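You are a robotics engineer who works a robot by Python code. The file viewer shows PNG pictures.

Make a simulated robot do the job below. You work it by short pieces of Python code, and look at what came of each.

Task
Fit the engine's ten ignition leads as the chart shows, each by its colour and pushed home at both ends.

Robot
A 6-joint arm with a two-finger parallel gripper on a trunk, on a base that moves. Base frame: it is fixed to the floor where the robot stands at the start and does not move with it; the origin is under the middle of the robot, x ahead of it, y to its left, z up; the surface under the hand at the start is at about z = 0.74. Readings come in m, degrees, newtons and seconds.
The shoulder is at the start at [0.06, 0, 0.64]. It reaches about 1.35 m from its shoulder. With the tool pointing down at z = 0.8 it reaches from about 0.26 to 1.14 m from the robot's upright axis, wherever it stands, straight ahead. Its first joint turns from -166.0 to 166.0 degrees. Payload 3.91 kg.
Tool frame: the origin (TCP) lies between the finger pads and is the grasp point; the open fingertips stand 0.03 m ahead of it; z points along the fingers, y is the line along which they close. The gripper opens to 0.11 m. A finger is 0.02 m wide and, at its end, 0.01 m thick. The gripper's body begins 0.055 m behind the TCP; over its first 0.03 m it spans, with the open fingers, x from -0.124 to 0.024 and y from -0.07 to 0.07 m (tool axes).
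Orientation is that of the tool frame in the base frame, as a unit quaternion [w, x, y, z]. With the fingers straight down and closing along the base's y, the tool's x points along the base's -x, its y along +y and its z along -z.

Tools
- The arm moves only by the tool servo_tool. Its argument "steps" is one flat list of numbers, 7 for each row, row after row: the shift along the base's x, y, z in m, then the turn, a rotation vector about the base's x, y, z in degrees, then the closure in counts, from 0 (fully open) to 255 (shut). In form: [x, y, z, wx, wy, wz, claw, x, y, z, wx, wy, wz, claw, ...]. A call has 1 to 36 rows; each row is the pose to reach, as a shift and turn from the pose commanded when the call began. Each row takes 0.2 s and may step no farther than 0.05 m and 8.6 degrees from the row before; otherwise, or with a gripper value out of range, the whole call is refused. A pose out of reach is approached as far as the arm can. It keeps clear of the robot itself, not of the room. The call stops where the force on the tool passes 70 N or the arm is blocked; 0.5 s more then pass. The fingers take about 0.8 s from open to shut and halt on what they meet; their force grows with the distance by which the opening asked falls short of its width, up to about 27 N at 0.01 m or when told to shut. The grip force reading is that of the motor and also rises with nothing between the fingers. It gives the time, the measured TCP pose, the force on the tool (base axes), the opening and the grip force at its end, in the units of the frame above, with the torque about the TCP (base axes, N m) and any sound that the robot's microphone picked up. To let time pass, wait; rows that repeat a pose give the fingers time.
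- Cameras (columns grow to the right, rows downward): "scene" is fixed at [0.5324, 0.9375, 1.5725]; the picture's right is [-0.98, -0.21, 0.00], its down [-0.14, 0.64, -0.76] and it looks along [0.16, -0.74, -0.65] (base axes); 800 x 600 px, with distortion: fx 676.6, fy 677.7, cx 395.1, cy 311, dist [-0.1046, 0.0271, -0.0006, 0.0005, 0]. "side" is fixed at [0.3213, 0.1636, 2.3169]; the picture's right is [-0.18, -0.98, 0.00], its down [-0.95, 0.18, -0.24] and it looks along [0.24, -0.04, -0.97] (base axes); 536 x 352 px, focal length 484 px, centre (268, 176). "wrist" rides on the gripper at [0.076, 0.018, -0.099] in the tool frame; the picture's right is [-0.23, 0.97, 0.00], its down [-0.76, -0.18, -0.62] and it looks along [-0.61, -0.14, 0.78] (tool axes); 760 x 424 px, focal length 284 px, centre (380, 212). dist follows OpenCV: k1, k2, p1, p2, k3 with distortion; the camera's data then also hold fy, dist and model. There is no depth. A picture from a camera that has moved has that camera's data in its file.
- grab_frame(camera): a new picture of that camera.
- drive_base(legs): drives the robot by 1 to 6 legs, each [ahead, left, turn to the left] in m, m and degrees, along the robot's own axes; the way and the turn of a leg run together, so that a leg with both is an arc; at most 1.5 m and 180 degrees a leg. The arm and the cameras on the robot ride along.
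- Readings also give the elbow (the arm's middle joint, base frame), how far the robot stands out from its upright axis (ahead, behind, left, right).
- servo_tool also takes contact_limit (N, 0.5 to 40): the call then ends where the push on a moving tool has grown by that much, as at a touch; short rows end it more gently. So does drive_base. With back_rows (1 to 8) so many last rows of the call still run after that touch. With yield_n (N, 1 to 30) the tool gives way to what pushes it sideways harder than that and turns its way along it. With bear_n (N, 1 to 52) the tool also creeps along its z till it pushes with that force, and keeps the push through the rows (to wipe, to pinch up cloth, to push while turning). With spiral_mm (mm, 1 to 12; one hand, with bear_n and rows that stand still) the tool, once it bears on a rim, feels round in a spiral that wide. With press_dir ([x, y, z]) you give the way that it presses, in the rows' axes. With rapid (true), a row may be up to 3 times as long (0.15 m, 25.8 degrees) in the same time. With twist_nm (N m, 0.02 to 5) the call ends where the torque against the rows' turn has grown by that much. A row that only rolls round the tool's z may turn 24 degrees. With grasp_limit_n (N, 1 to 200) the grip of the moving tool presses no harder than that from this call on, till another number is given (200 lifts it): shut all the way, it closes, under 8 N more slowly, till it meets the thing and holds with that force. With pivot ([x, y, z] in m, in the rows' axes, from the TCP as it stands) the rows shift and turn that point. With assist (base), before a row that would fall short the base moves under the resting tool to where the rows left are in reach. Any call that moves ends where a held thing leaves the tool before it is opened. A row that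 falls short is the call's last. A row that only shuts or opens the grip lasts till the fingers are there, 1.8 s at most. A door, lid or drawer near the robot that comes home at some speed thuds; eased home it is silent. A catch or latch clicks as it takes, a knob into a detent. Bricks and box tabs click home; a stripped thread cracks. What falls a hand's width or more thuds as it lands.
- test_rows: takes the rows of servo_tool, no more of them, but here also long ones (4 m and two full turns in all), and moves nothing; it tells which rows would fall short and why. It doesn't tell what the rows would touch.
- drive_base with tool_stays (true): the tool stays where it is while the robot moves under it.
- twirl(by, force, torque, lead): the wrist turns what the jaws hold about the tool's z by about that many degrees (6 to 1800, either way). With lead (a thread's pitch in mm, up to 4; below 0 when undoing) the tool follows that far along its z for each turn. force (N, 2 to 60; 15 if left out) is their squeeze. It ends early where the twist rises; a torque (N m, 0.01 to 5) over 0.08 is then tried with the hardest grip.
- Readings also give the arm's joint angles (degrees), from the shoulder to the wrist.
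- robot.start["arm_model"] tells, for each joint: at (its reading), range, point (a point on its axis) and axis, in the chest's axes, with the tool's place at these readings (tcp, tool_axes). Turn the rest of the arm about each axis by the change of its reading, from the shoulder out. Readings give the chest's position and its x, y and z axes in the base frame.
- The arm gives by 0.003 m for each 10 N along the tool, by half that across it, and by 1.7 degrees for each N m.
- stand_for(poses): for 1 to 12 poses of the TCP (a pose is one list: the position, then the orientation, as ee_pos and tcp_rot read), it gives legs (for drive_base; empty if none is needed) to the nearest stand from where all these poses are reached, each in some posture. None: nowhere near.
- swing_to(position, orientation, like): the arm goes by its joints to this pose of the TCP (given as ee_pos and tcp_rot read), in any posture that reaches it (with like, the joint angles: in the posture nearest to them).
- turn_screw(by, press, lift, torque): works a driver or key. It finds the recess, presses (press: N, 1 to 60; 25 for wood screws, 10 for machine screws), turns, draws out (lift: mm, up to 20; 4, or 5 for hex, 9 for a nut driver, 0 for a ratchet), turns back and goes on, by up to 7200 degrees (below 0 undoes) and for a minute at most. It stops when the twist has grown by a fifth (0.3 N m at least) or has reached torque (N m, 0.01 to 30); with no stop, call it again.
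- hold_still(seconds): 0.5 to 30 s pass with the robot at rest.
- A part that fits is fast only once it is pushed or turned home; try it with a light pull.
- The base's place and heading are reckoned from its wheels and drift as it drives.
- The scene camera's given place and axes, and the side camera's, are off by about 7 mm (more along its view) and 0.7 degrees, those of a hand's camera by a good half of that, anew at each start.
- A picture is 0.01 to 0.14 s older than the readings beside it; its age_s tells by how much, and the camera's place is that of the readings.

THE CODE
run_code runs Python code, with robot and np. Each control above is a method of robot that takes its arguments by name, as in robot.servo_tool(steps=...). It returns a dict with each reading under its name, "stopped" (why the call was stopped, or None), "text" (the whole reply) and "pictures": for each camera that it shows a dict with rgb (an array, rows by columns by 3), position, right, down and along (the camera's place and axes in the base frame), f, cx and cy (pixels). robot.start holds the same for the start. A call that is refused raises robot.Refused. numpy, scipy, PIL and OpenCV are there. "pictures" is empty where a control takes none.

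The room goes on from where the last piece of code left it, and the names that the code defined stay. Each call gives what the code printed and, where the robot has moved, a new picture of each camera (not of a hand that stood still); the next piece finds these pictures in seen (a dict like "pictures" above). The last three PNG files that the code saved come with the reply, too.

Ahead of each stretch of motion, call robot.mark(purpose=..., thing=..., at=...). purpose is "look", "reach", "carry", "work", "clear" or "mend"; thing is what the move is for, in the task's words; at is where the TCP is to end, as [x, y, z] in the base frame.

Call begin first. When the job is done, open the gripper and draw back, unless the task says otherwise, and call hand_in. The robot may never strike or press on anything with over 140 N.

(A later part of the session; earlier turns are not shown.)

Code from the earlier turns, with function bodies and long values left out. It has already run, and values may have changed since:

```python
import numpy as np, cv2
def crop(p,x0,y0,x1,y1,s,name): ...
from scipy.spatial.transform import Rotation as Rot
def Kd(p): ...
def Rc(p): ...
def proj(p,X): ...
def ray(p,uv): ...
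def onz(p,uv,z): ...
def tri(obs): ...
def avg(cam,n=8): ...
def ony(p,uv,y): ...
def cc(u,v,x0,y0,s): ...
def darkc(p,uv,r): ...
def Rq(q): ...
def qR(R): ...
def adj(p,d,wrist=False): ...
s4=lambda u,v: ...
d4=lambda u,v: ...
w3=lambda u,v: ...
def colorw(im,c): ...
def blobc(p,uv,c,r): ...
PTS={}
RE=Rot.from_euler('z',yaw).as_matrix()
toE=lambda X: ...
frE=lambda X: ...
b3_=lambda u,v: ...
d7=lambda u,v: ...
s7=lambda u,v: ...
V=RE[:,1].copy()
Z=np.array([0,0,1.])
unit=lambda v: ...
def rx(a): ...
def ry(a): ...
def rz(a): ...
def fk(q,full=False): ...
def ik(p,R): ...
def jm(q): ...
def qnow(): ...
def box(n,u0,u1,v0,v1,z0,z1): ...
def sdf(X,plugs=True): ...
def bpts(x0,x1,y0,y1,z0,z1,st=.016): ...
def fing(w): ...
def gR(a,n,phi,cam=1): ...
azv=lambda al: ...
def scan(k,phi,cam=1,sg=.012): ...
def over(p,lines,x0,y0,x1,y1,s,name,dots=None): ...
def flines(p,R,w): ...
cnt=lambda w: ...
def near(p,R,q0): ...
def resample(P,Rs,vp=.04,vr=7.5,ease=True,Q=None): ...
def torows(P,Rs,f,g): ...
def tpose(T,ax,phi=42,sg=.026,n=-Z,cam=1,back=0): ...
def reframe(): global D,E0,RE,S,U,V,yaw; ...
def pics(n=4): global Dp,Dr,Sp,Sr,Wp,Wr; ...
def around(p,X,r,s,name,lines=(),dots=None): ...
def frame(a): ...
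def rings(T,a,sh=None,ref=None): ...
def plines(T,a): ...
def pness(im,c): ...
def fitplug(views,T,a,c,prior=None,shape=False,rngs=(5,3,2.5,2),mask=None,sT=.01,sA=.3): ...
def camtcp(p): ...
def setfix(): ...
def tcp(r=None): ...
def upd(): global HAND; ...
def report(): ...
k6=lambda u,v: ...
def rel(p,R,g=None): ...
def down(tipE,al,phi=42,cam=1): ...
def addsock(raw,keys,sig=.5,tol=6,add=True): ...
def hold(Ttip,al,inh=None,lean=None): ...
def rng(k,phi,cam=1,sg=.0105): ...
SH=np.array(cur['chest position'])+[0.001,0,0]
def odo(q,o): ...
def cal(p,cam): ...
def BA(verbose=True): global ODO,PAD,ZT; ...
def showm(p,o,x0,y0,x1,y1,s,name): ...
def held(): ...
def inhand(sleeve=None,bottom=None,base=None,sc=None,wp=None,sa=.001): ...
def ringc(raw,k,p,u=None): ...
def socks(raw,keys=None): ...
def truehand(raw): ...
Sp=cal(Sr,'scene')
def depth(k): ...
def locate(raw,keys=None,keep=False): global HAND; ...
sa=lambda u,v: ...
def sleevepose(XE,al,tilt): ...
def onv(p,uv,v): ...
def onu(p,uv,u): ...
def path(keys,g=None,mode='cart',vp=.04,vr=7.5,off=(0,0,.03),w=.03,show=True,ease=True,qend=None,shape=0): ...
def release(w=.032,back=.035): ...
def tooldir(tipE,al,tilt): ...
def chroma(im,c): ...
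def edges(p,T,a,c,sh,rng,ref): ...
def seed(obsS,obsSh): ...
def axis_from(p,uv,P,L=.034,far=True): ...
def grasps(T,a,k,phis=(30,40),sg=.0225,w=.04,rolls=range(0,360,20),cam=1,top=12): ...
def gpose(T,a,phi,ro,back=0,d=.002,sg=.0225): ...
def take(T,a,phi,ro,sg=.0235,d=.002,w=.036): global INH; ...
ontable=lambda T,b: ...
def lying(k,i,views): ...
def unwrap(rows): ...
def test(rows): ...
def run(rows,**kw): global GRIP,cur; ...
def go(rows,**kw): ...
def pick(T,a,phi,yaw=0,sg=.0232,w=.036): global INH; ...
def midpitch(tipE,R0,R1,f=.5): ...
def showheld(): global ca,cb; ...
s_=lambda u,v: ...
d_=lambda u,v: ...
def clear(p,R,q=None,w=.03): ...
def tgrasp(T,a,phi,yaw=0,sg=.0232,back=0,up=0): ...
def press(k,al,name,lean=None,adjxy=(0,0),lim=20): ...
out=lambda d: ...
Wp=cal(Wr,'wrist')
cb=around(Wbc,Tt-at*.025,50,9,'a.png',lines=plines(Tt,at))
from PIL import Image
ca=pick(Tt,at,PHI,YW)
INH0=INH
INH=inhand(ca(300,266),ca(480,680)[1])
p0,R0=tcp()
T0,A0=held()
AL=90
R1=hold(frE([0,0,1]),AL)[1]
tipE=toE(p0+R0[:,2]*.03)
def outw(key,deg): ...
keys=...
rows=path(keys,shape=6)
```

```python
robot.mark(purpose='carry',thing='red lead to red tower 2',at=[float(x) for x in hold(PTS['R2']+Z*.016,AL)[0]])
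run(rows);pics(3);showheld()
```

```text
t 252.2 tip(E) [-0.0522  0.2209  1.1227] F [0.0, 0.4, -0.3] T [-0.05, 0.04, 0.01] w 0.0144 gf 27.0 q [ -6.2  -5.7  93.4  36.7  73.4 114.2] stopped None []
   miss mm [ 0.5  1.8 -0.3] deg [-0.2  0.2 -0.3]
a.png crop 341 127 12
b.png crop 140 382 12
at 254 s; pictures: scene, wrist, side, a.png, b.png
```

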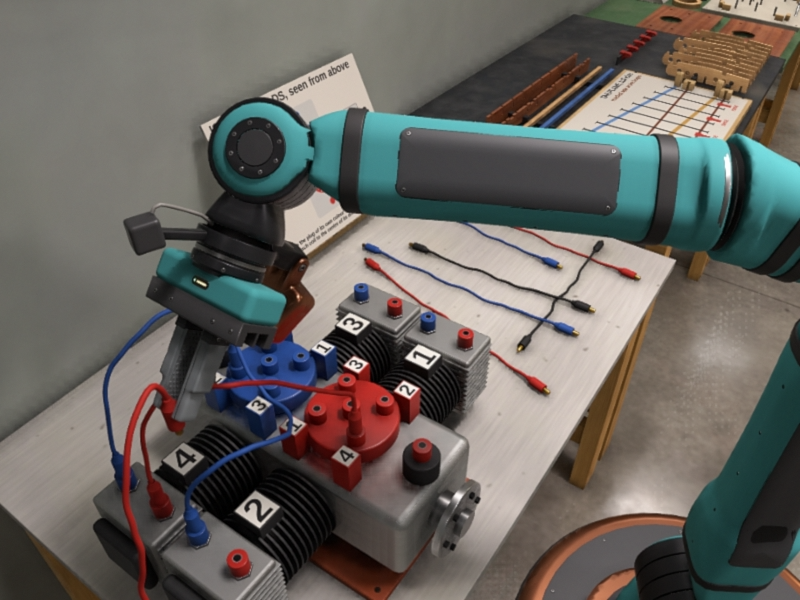

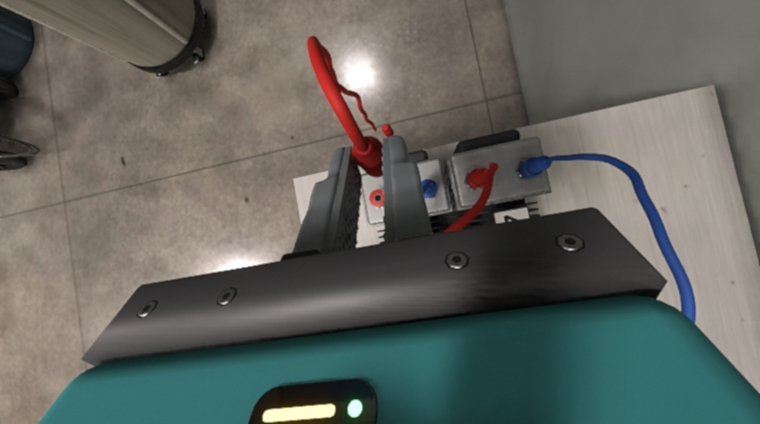

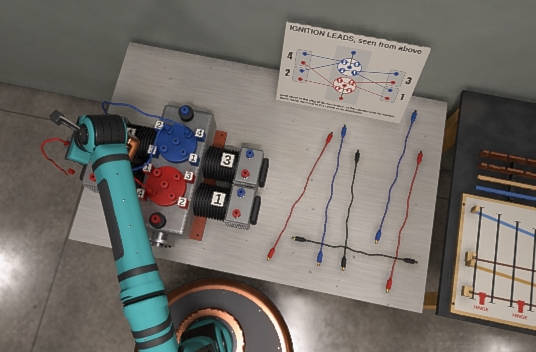

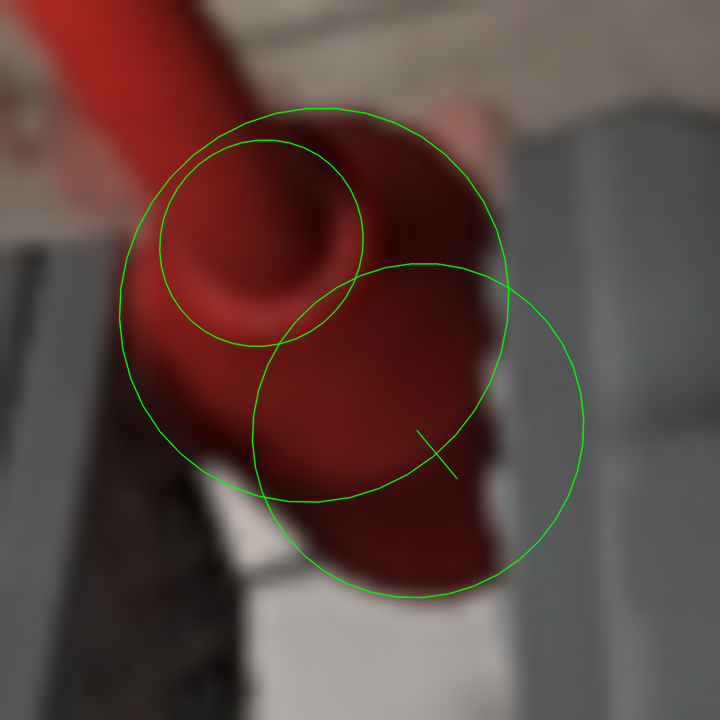

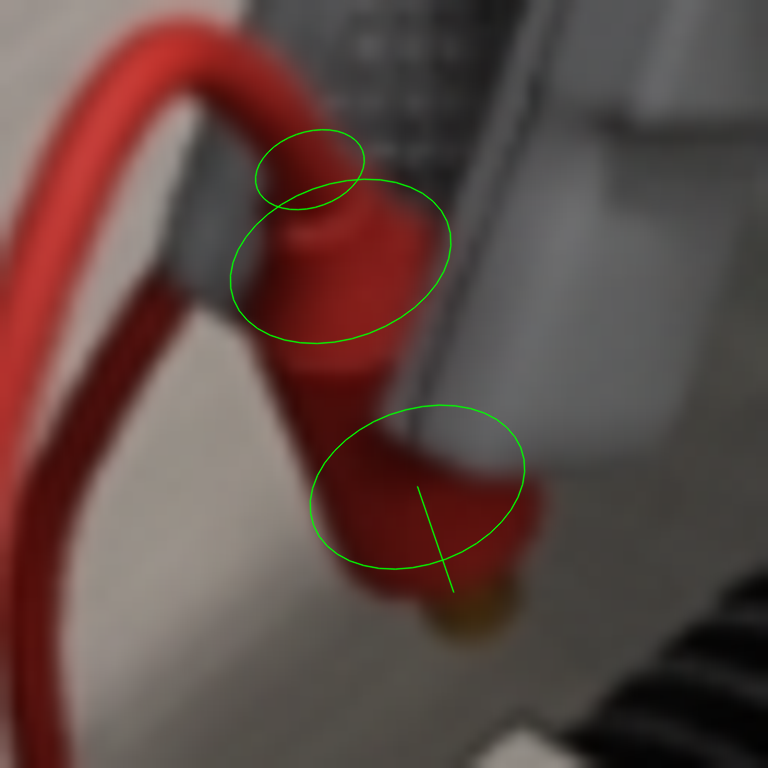

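```python
I2=inhand(ca(262,239),ca(420,597)[1],base=INH0,sc=[(Sp,.046,cb(322,200)),(Sp,.012,cb(437,518)),(Sp,.003,cb(468,600))])
# hanging cable: wrist + side + scene
for uvw in [(388,130),(373,125),(357,97)]:
    for z in (.80,.85,.9,.95):
        print(uvw,z,toE(onz(Wp,uvw,z)))
crop(Dp,20,90,160,220,7,'a.png');crop(Sp,80,360,320,600,4,'b.png');crop(Wp,290,20,470,240,4,'c.png')
```

```text
inhand d [0.7 0.8] tilt 0.2 scene off [-1.5  0.8 -1.2] res [ 0.  -0.1  0.1  0.8  0.8 -0.2 -0.3 -0.9 -1. ] [-0.0153  0.      0.0486] [-0.6661  0.      0.7459]
(388, 130) 0.8 [-0.0621  0.3425  0.8   ]
(388, 130) 0.85 [-0.0589  0.3257  0.85  ]
(388, 130) 0.9 [-0.0556  0.3089  0.9   ]
(388, 130) 0.95 [-0.0524  0.2921  0.95  ]
(373, 125) 0.8 [-0.0853  0.3567  0.8   ]
(373, 125) 0.85 [-0.0796  0.3384  0.85  ]
(373, 125) 0.9 [-0.0738  0.3201  0.9   ]
(373, 125) 0.95 [-0.0681  0.3018  0.95  ]
(357, 97) 0.8 [-0.1034  0.4104  0.8   ]
(357, 97) 0.85 [-0.0957  0.3864  0.85  ]
(357, 97) 0.9 [-0.0881  0.3623  0.9   ]
(357, 97) 0.95 [-0.0804  0.3383  0.95  ]
at 254 s; pictures: a.png, b.png, c.png
```

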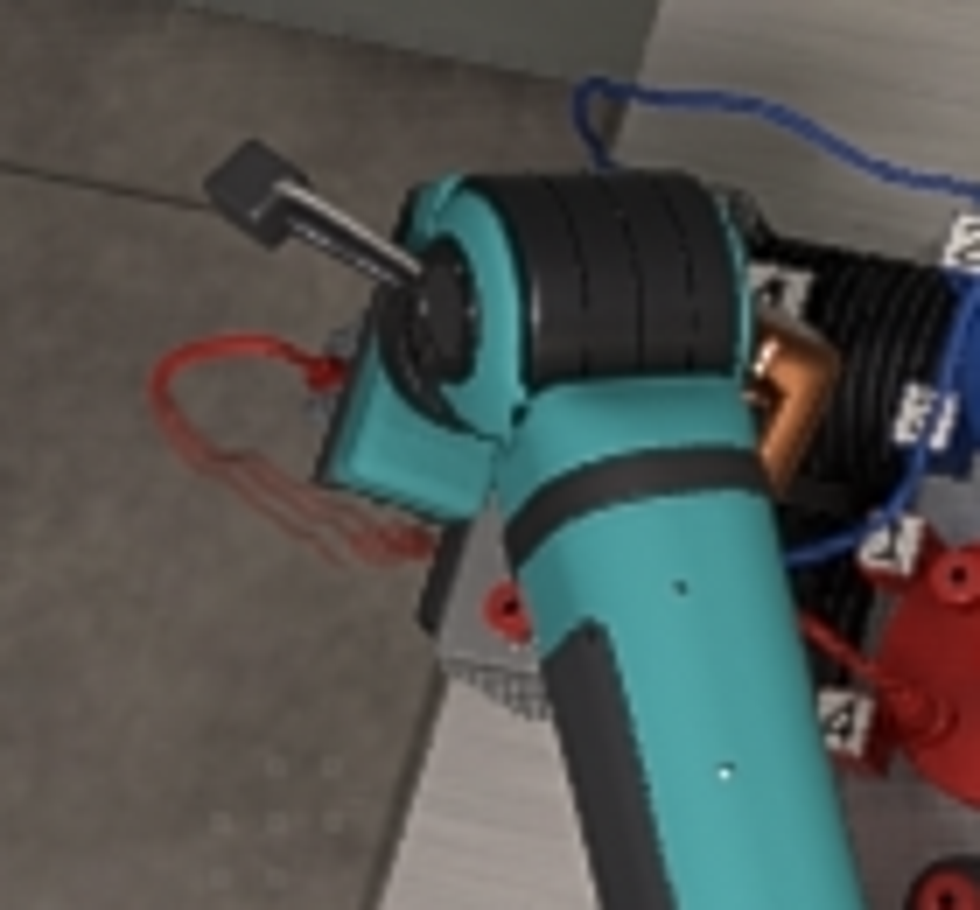

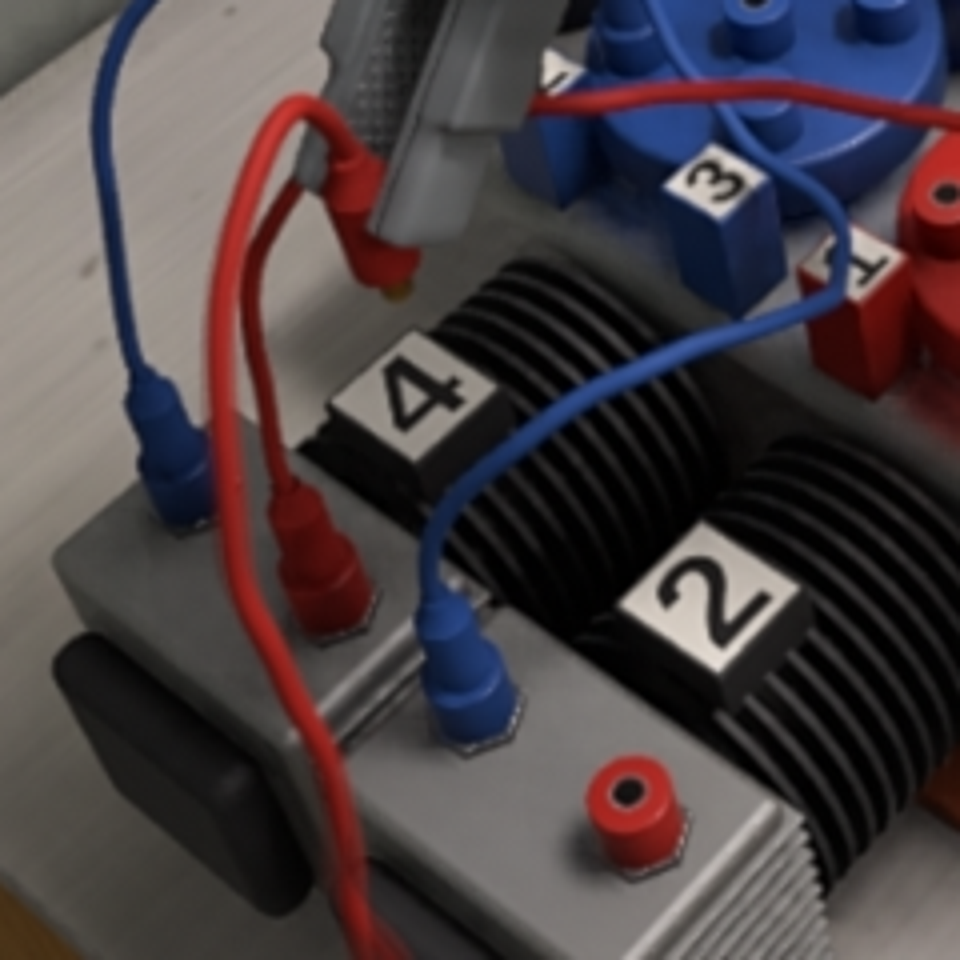

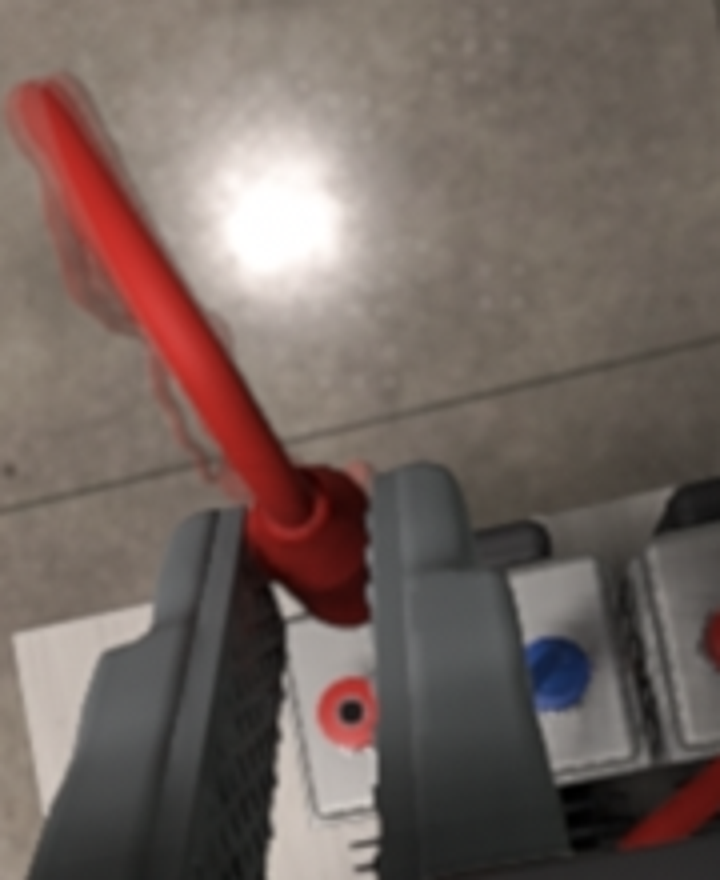

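```python
INH=I2
ims=[];ds=[]
for i in range(6):
    w=robot.grab_frame(camera='wrist')['pictures']['wrist'];d=robot.grab_frame(camera='side')['pictures']['side']
    ims.append(w['rgb'][20:220,290:450]);ds.append(d['rgb'][120:200,30:110])
Image.fromarray(np.hstack(ims)).resize((160*6*2,400),Image.LANCZOS).save('a.png')
Image.fromarray(np.hstack(ds)).resize((80*6*4,320),Image.LANCZOS).save('b.png')
```

```text
at 258 s; pictures: a.png, b.png
```

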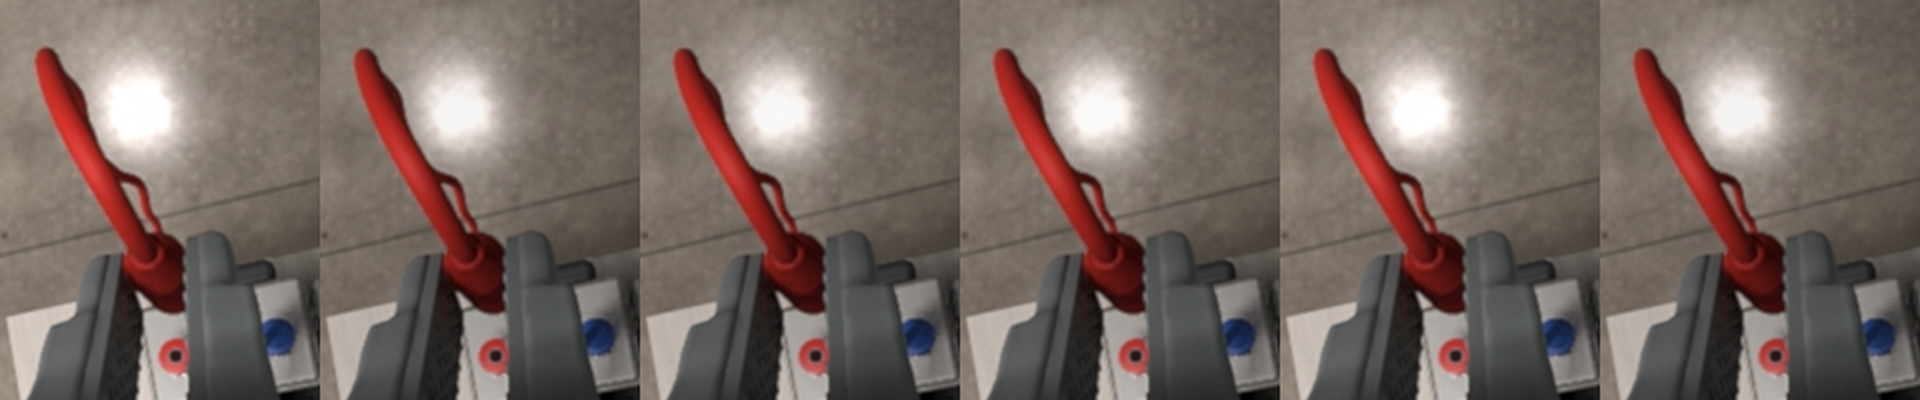

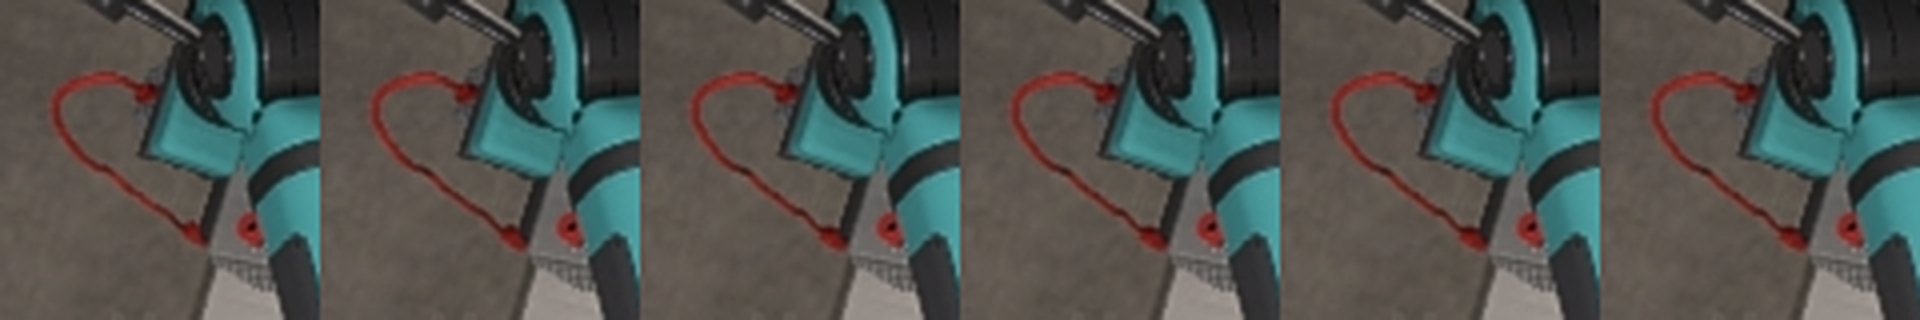

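```python
for al in (60,75,90,105,120):
    p,R=hold(PTS['R2']-Z*.012,al);q=ik(p,R)[0];print(al,np.round(q),clear(p,R,q,.032))
AL=90
keys=[hold(frE([-.024,.19,1.10]),AL),hold(frE([-.027,.13,1.10]),AL),hold(frE([-.085,.04,1.08]),AL),hold(frE([-.103,-.022,1.025]),AL),hold(PTS['R2']+Z*.016,AL)]
rows=path(keys,vp=.025,shape=2)
```

```text
60 [ 18. -24. 126.  40.  59. 108.] (np.float64(0.0435), 'copper/r1', np.float64(0.0085), 'R2')
75 [ 21. -20. 123.  43.  69.  93.] (np.float64(0.0329), 'copper/r1', np.float64(0.0085), 'R2')
90 [ 22. -16. 120.  43.  79.  81.] (np.float64(0.0368), 'copper/r1', np.float64(0.0085), 'R2')
105 [ 21. -12. 117.  40.  88.  70.] (np.float64(0.0317), 'copper/r1', np.float64(0.0085), 'R2')
120 [ 20.  -8. 113.  36.  96.  59.] (np.float64(0.0394), 'copper/b1', np.float64(0.0085), 'R2')
rows 16 joint margin 29 min|J6| 74 end [ 22. -16. 117.  42.  81.  83.] hand 0.058 copper/r1 @16 fingers 0.034 R2 @16
at 258 s; pictures: none, as the robot has not moved
```

```python
run(rows);pics(3);o=locate(Wr);print(o.keys());depth('R2');showheld()
```

```text
t 261.5 tip(E) [-0.0986 -0.0313  0.9847] F [0.4, 0.0, -0.1] T [-0.03, 0.0, -0.01] w 0.0144 gf 27.0 q [ 22.1 -16.5 117.5  42.1  81.3  83.1] stopped None []
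   miss mm [-1.4 -0.2  0.6] deg [-0.   0.1 -0.3]
{'BC': [-1.2, -0.0], 'B1': [-1.4, 0.2], 'B3': [-1.1, 0.1], 'R3': [-1.4, 0.1], 'R1': [-1.4, 0.1], 'RC': [-1.3, 0.1], 'Rcoil': [-1.1, -0.2]}
pose fix mm [ 0.8 -0.4 -0.2] res px 0.13
dict_keys(['BC', 'B1', 'B3', 'R3', 'R1', 'RC', 'Rcoil'])
depth -16.4 mm, off [-0.6 -0.7]
a.png crop 343 127 12
b.png crop 352 345 12
at 262 s; pictures: scene, wrist, side, a.png, b.png
```

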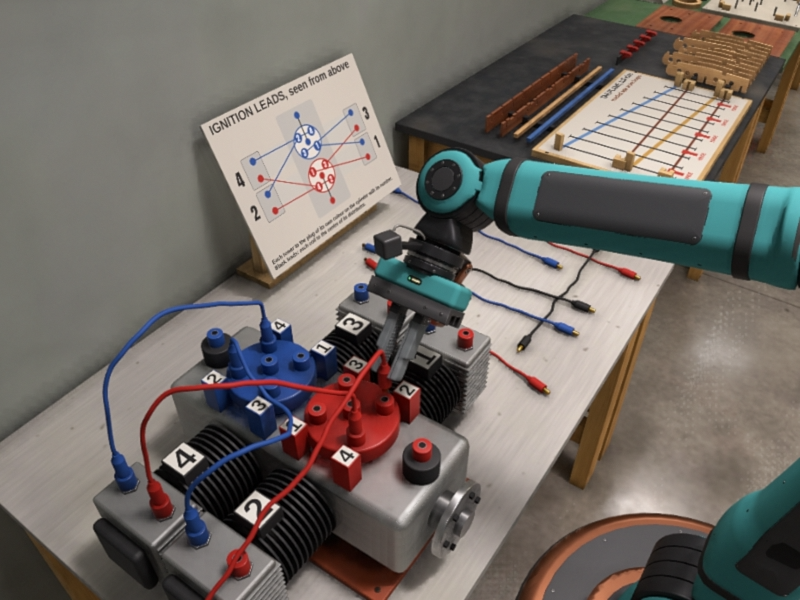

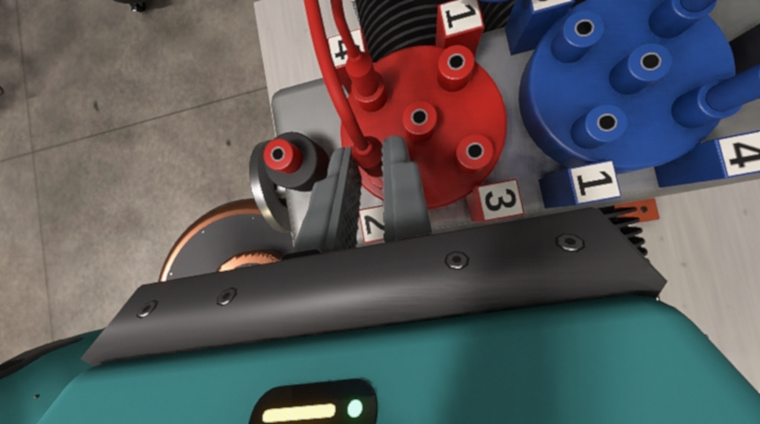

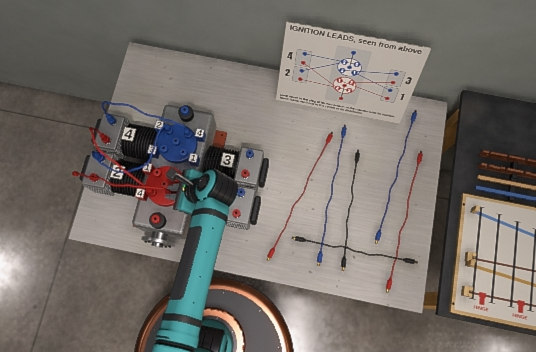

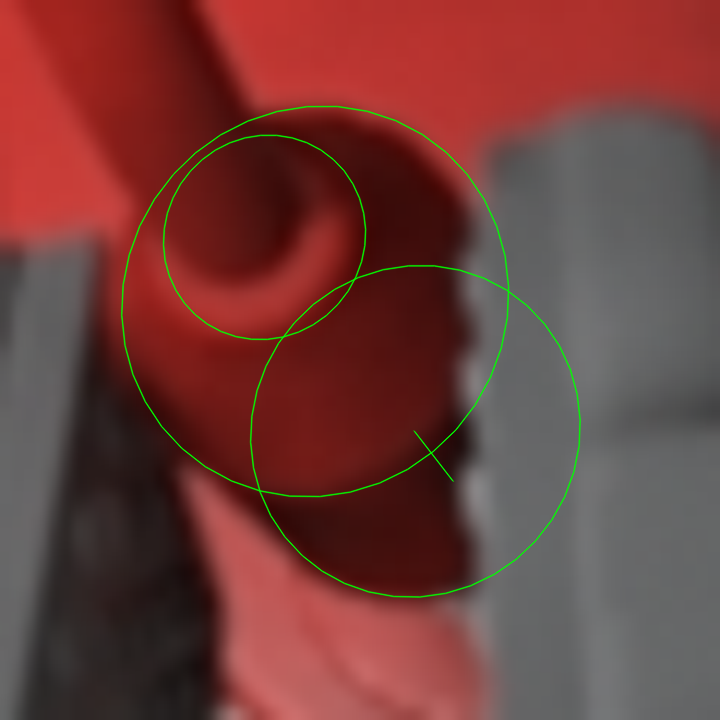

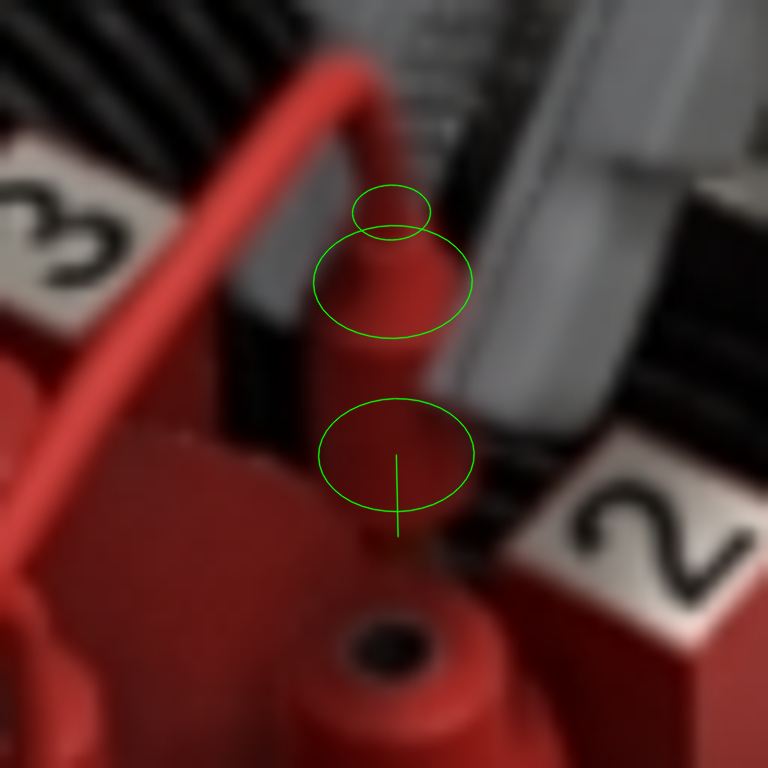

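```python
ok=press('R2',AL,'red lead into red tower 2');pics(3)
crop(Dp,50,130,150,210,10,'a.png');crop(Sp,150,440,350,600,5,'b.png')
```

```text
t 264.3 tip(E) [-0.0987 -0.0316  0.9574] F [-3.0, 1.1, 1.5] T [0.1, 0.08, 0.06] w 0.0144 gf 27.1 q [ 22.3 -15.8 119.9  42.9  79.9  80.4] stopped stopped in row 10: the force on the tool changed by as much as was asked; the commanded pose now lies on the row's line, as far along as the tool got ['heard: snap', "stopped in row 10: the force on the tool changed by as much as was asked; the commanded pose now lies on the row's line, as far along as the tool got"]
   miss mm [-1.5 -0.7  7.1] deg [0.5 0.1 0.4]
depth 10.8 mm, off [-1.6 -0.3]
t 265.0 tip(E) [-0.0986 -0.0306  0.9599] F [-2.8, -2.6, -4.8] T [-0.15, 0.16, 0.05] w 0.0144 gf 26.9 q [ 22.  -15.9 119.8  42.5  79.7  80.8] stopped None []
   miss mm [0.5 1.1 0.4] deg [-0.5  0.1 -0.1]
depth 8.3 mm, off [-1.2  0.4]
HOME
at 265 s; pictures: scene, wrist, side, a.png, b.png
```

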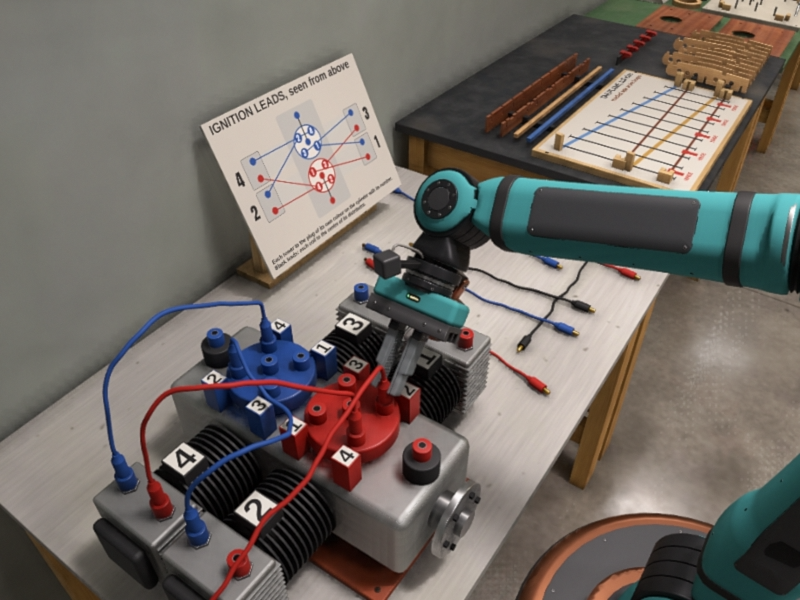

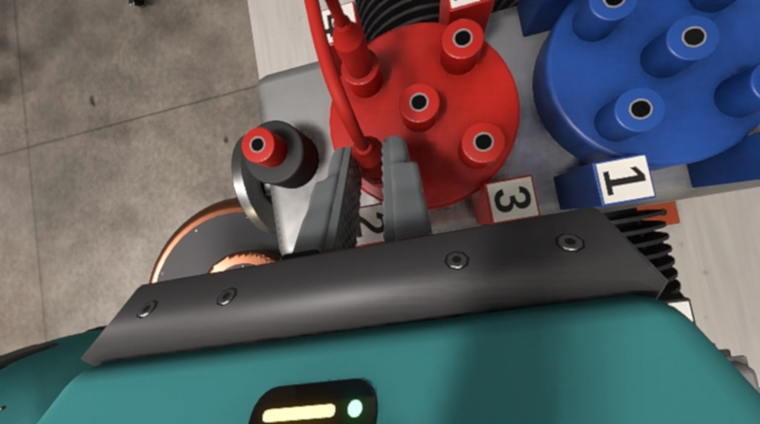

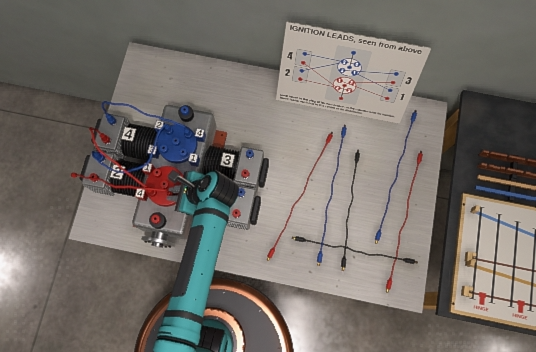

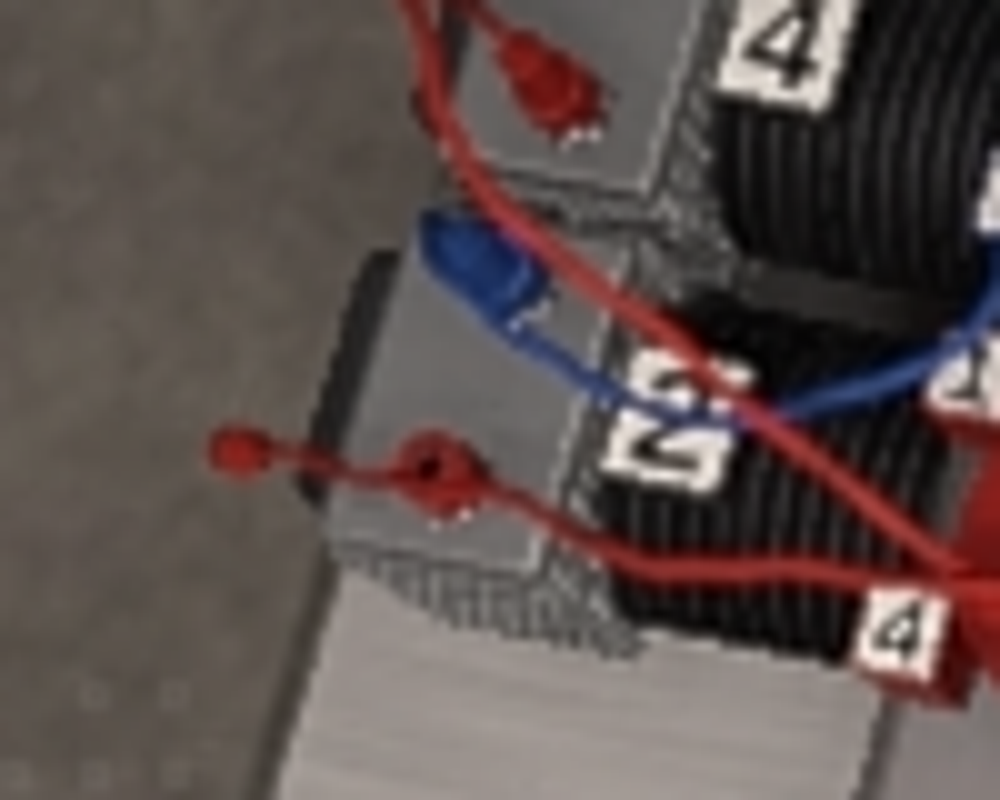

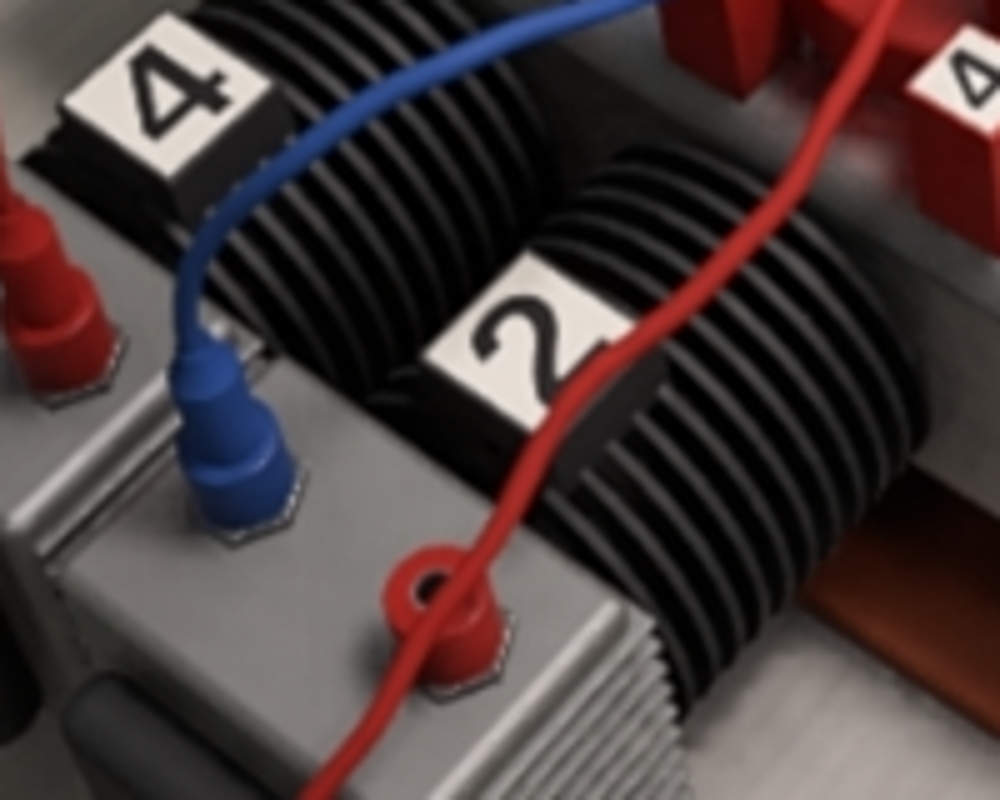

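```python
for z in (.80,.83,.86,.89): print(z,toE(onz(Dp,(74,175),z)))
print('r2',toE(PTS['r2']))
print(toE(tri([(Dp,(50+33.0,130+46.8)),(Sp,(150+330/5,440+770/5))])) if True else '')
```

```text
0.8 [-0.072  0.328  0.8  ]
0.83 [-0.0772  0.3144  0.83  ]
0.86 [-0.0823  0.3008  0.86  ]
0.89 [-0.0875  0.2872  0.89  ]
r2 [-0.084   0.2215  0.9143]
Traceback (most recent call last):
  File "code90", line 3, in <module>
    print(toE(tri([(Dp,(50+33.0,130+46.8)),(Sp,(150+330/5,440+770/5))])) if True else '')
          ~~~^^^^^^^^^^^^^^^^^^^^^^^^^^^^^^^^^^^^^^^^^^^^^^^^^^^^^^^^^^^
  File "code5", line 89, in <lambda>
    toE=lambda X:(np.array(X)-E0)@RE
                  ~~~~~~~~^^^
ValueError: setting an array element with a sequence. The requested array has an inhomogeneous shape after 1 dimensions. The detected shape was (2,) + inhomogeneous part.
at 265 s; pictures: none, as the robot has not moved
```

```python
k0=release()
keys=[k0,tooldir([-.10,-.07,1.06],95,30),tooldir([-.115,.04,1.13],125,12),tooldir([-.10,.24,1.10],175,0),tooldir([-.078,.365,.99],200,0),tooldir([-.075,.37,.905],205,0)]
rows=path(keys,g=lambda f:cnt(.032+.012*min(1,f*2)),mode='joint',w=.044)
Tg=frE([-.08,.315,.83]);ag=unit(V*.4-Z)
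robot.mark(purpose='reach',thing='free plug of the red lead of tower 2',at=[float(x) for x in gpose(Tg,ag,40,272)[0]])
go(rows);pics(3);crop(Wp,200,0,560,300,3,'a.png');crop(Dp,40,130,140,210,10,'b.png')
```

```text
t 265.7 tip(E) [-0.099  -0.0318  0.9572] F [0.3, 0.3, -0.5] T [-0.01, 0.01, -0.01] w 0.0325 gf 0.0 q [ 22.2 -16.  119.9  42.7  79.6  80.4] stopped None []
   miss mm [-0.9 -1.  -0.7] deg [ 0.1 -0.2  0.1]
rows 23 joint margin 14 min|J6| 78 end [-29.  12.  90.   0.  78.  26.] hand 0.042 copper/r1 @1 fingers 0.014 plugR2 @1
every row is in reach
t 271.2 tip(E) [-0.0736  0.3711  0.9054] F [-0.6, 0.0, 0.1] T [0.01, 0.02, 0.05] w 0.0444 gf 0.0 q [-29.   12.   89.7   0.   78.1  26.5] stopped None []
   miss mm [1.7 0.5 0.4] deg [ 0.   0.1 -0. ]
at 271 s; pictures: scene, wrist, side, a.png, b.png
```

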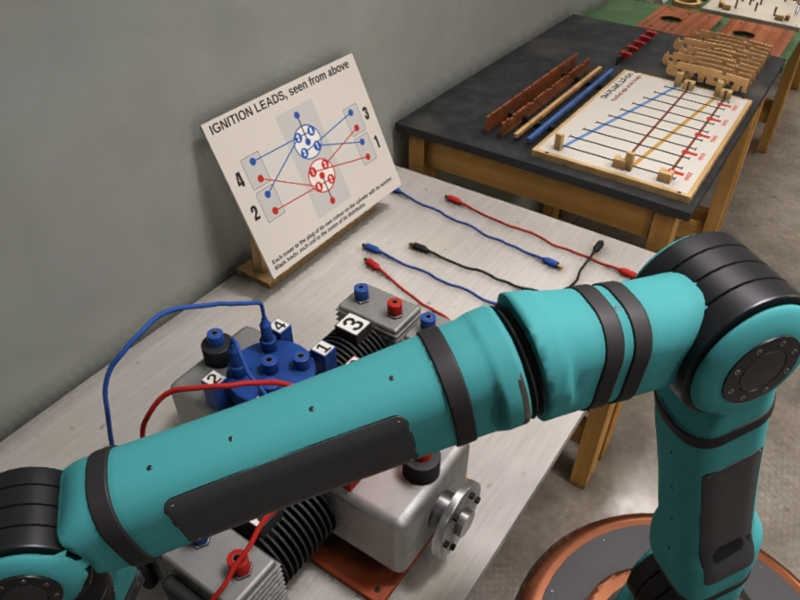

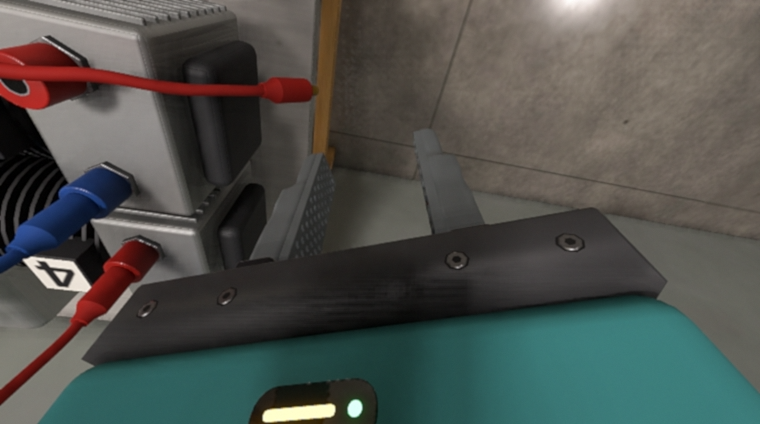

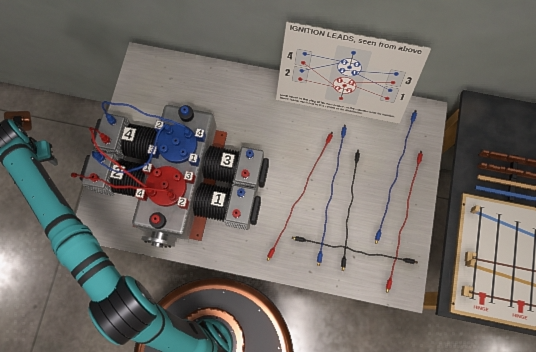

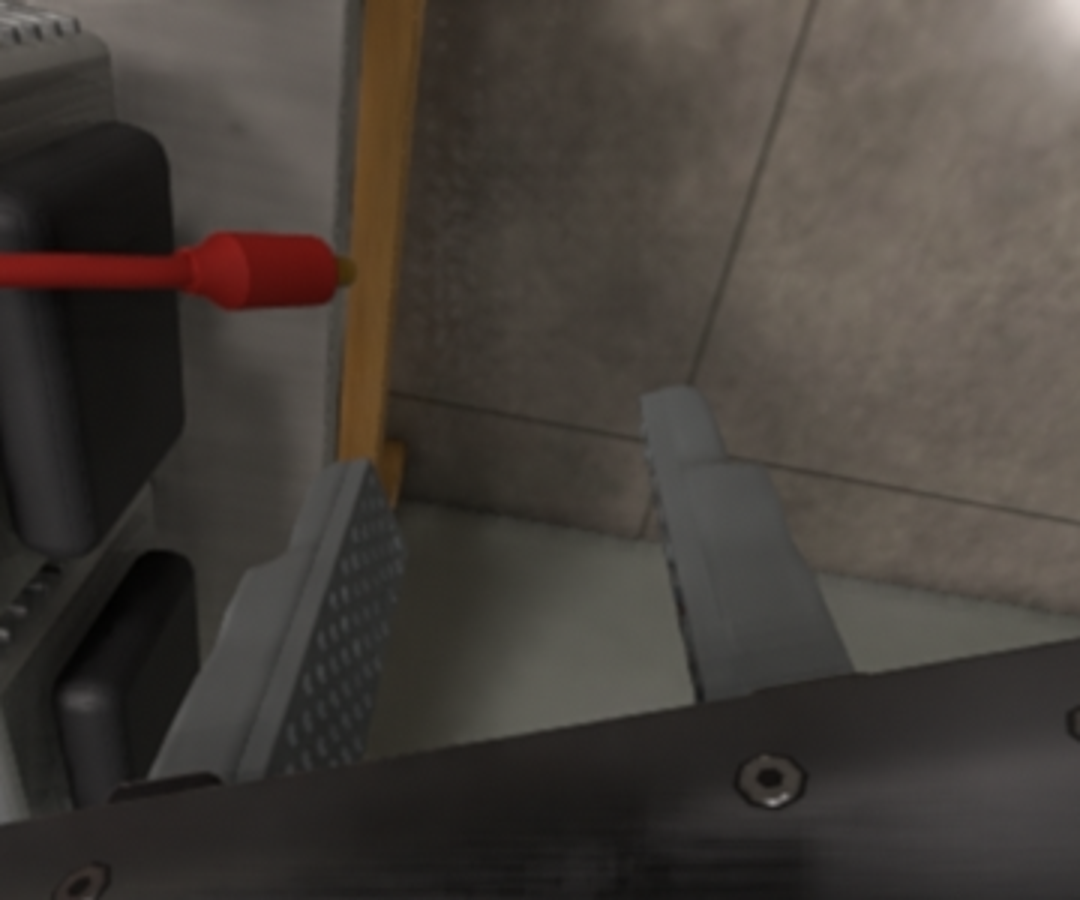

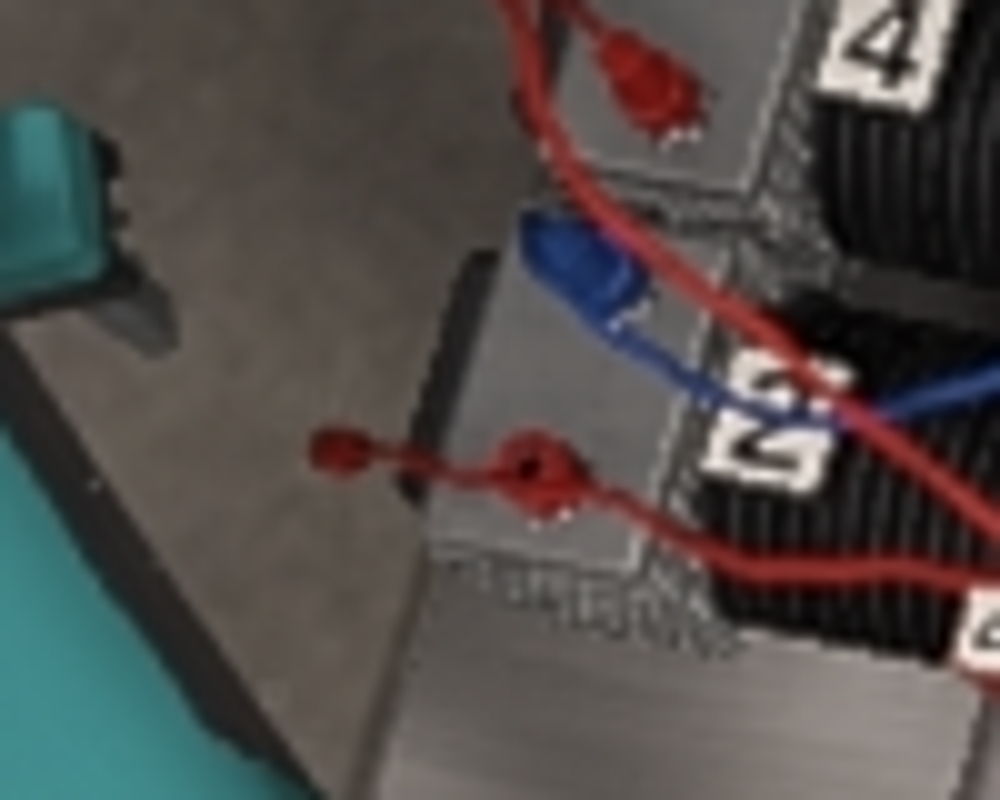

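```python
sl=tri([(Wp,(200+190/3,270/3)),(Dp,(40+36.5,130+45.0))]);print(toE(sl[0]),sl[1])
ag=axis_from(Wp,(200+318/3,270/3),sl[0]);Tg=sl[0]+ag*.046;print(toE(Tg),ag@RE)
W1,D1=Wp,Dp
Tt,at=fitplug([Wp,Dp],Tg,ag,'r')
around(Wp,Tt-at*.025,45,9,'a.png',lines=plines(Tt,at));around(Dp,Tt-at*.025,14,24,'b.png',lines=plines(Tt,at))
for ro in (250,272,290):
    for phi in (35,42):
        p,R=gpose(Tt,at,phi,ro);q=ik(p,R)[0];print(ro,phi,np.round(q),clear(p,R,q,.04),R[:,2]@RE)
```

```text
[-0.0781  0.299   0.8474] [array([-0.1, -0.8]), array([-0. , -0.1])]
[-0.0736  0.3286  0.8125] [ 0.0982  0.6432 -0.7593]
fit n [53, 16] rms px 0.21 tip [-0.0743  0.327   0.8151] axis [ 0.1076  0.5791 -0.8081] 
a.png crop 245 45 9
b.png crop 60 161 24
250 35 [-24.  10. 100.   7.  72. -26.] (np.float64(0.0218), 'body/head2', np.float64(0.0088), 'cover2') [-0.1089  0.0492 -0.9928]
250 42 [-25.  13.  97.   4.  79. -24.] (np.float64(0.0273), 'body/head2', np.float64(0.0138), 'cover2') [-0.1499 -0.0656 -0.9865]
272 35 [-28.   7. 104.  -8.  63. -38.] (np.float64(0.0326), 'cam/r2', np.float64(0.0226), 'cover2') [ 0.1559  0.0071 -0.9877]
272 42 [-30.   9. 102. -12.  69. -35.] (np.float64(0.0433), 'body/head2', np.float64(0.0227), 'cover2') [ 0.1591 -0.1147 -0.9806]
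290 35 [-31.   4. 109. -19.  53. -46.] (np.float64(0.0236), 'body/head2', np.float64(0.0147), 'cover2') [ 0.3521  0.0444 -0.9349]
290 42 [-33.   6. 107. -25.  59. -41.] (np.float64(0.0329), 'body/head2', np.float64(0.0148), 'cover2') [ 0.3879 -0.0712 -0.919 ]
at 271 s; pictures: a.png, b.png
```

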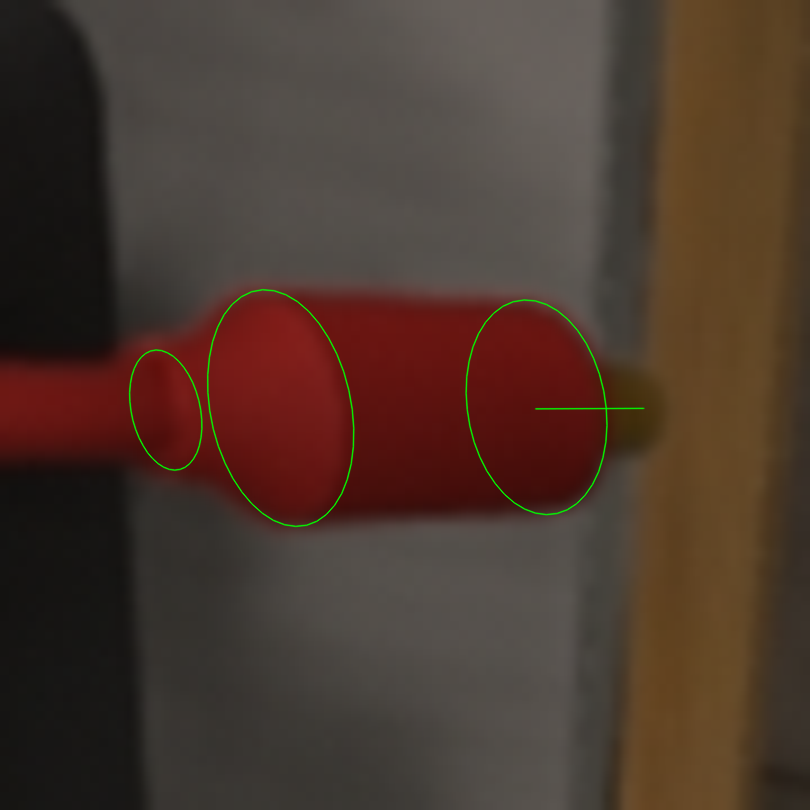

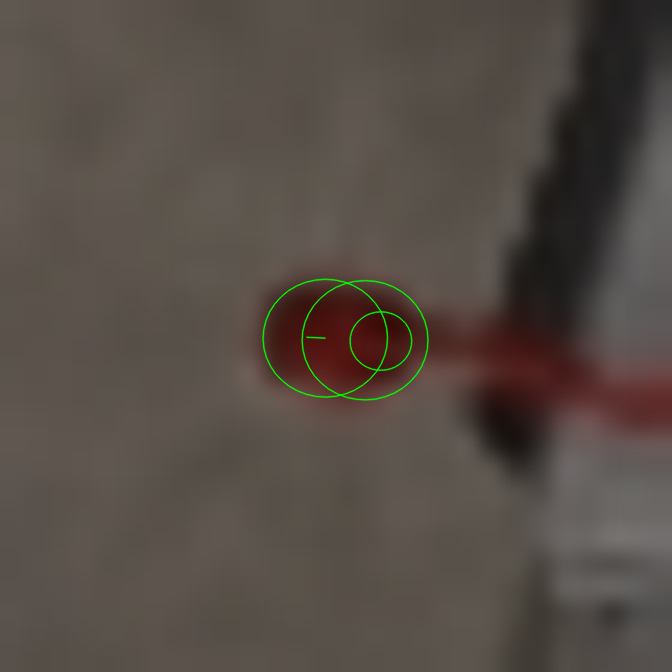

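```python
PHI,RO=41,268
rows=path([gpose(Tt,at,PHI,RO,.04)],g=cnt(.04),w=.04);run(rows);pics(3)
Tt,at=fitplug([W1,Wp,D1],Tt,at,'r')
around(Wp,Tt-at*.025,45,9,'a.png',lines=plines(Tt,at))
```

```text
rows 10 joint margin 37 min|J6| 74 end [-29.   9.  98.  -8.  74. -34.] hand 0.071 body/plugb2 @9 fingers 0.027 cover2 @10
t 273.6 tip(E) [-0.0795  0.3164  0.8739] F [-0.9, 0.2, -0.1] T [-0.01, 0.0, -0.02] w 0.0404 gf 0.0 q [-29.3   8.4  97.9  -8.2  74.2 -33.4] stopped None []
   miss mm [ 1.3 -0.4  2.1] deg [ 0.2  0.  -0.2]
fit n [53, 63, 16] rms px 0.54 tip [-0.0734  0.3269  0.8128] axis [ 0.09    0.5948 -0.7988] 
a.png crop 328 82 9
at 274 s; pictures: scene, wrist, side, a.png
```

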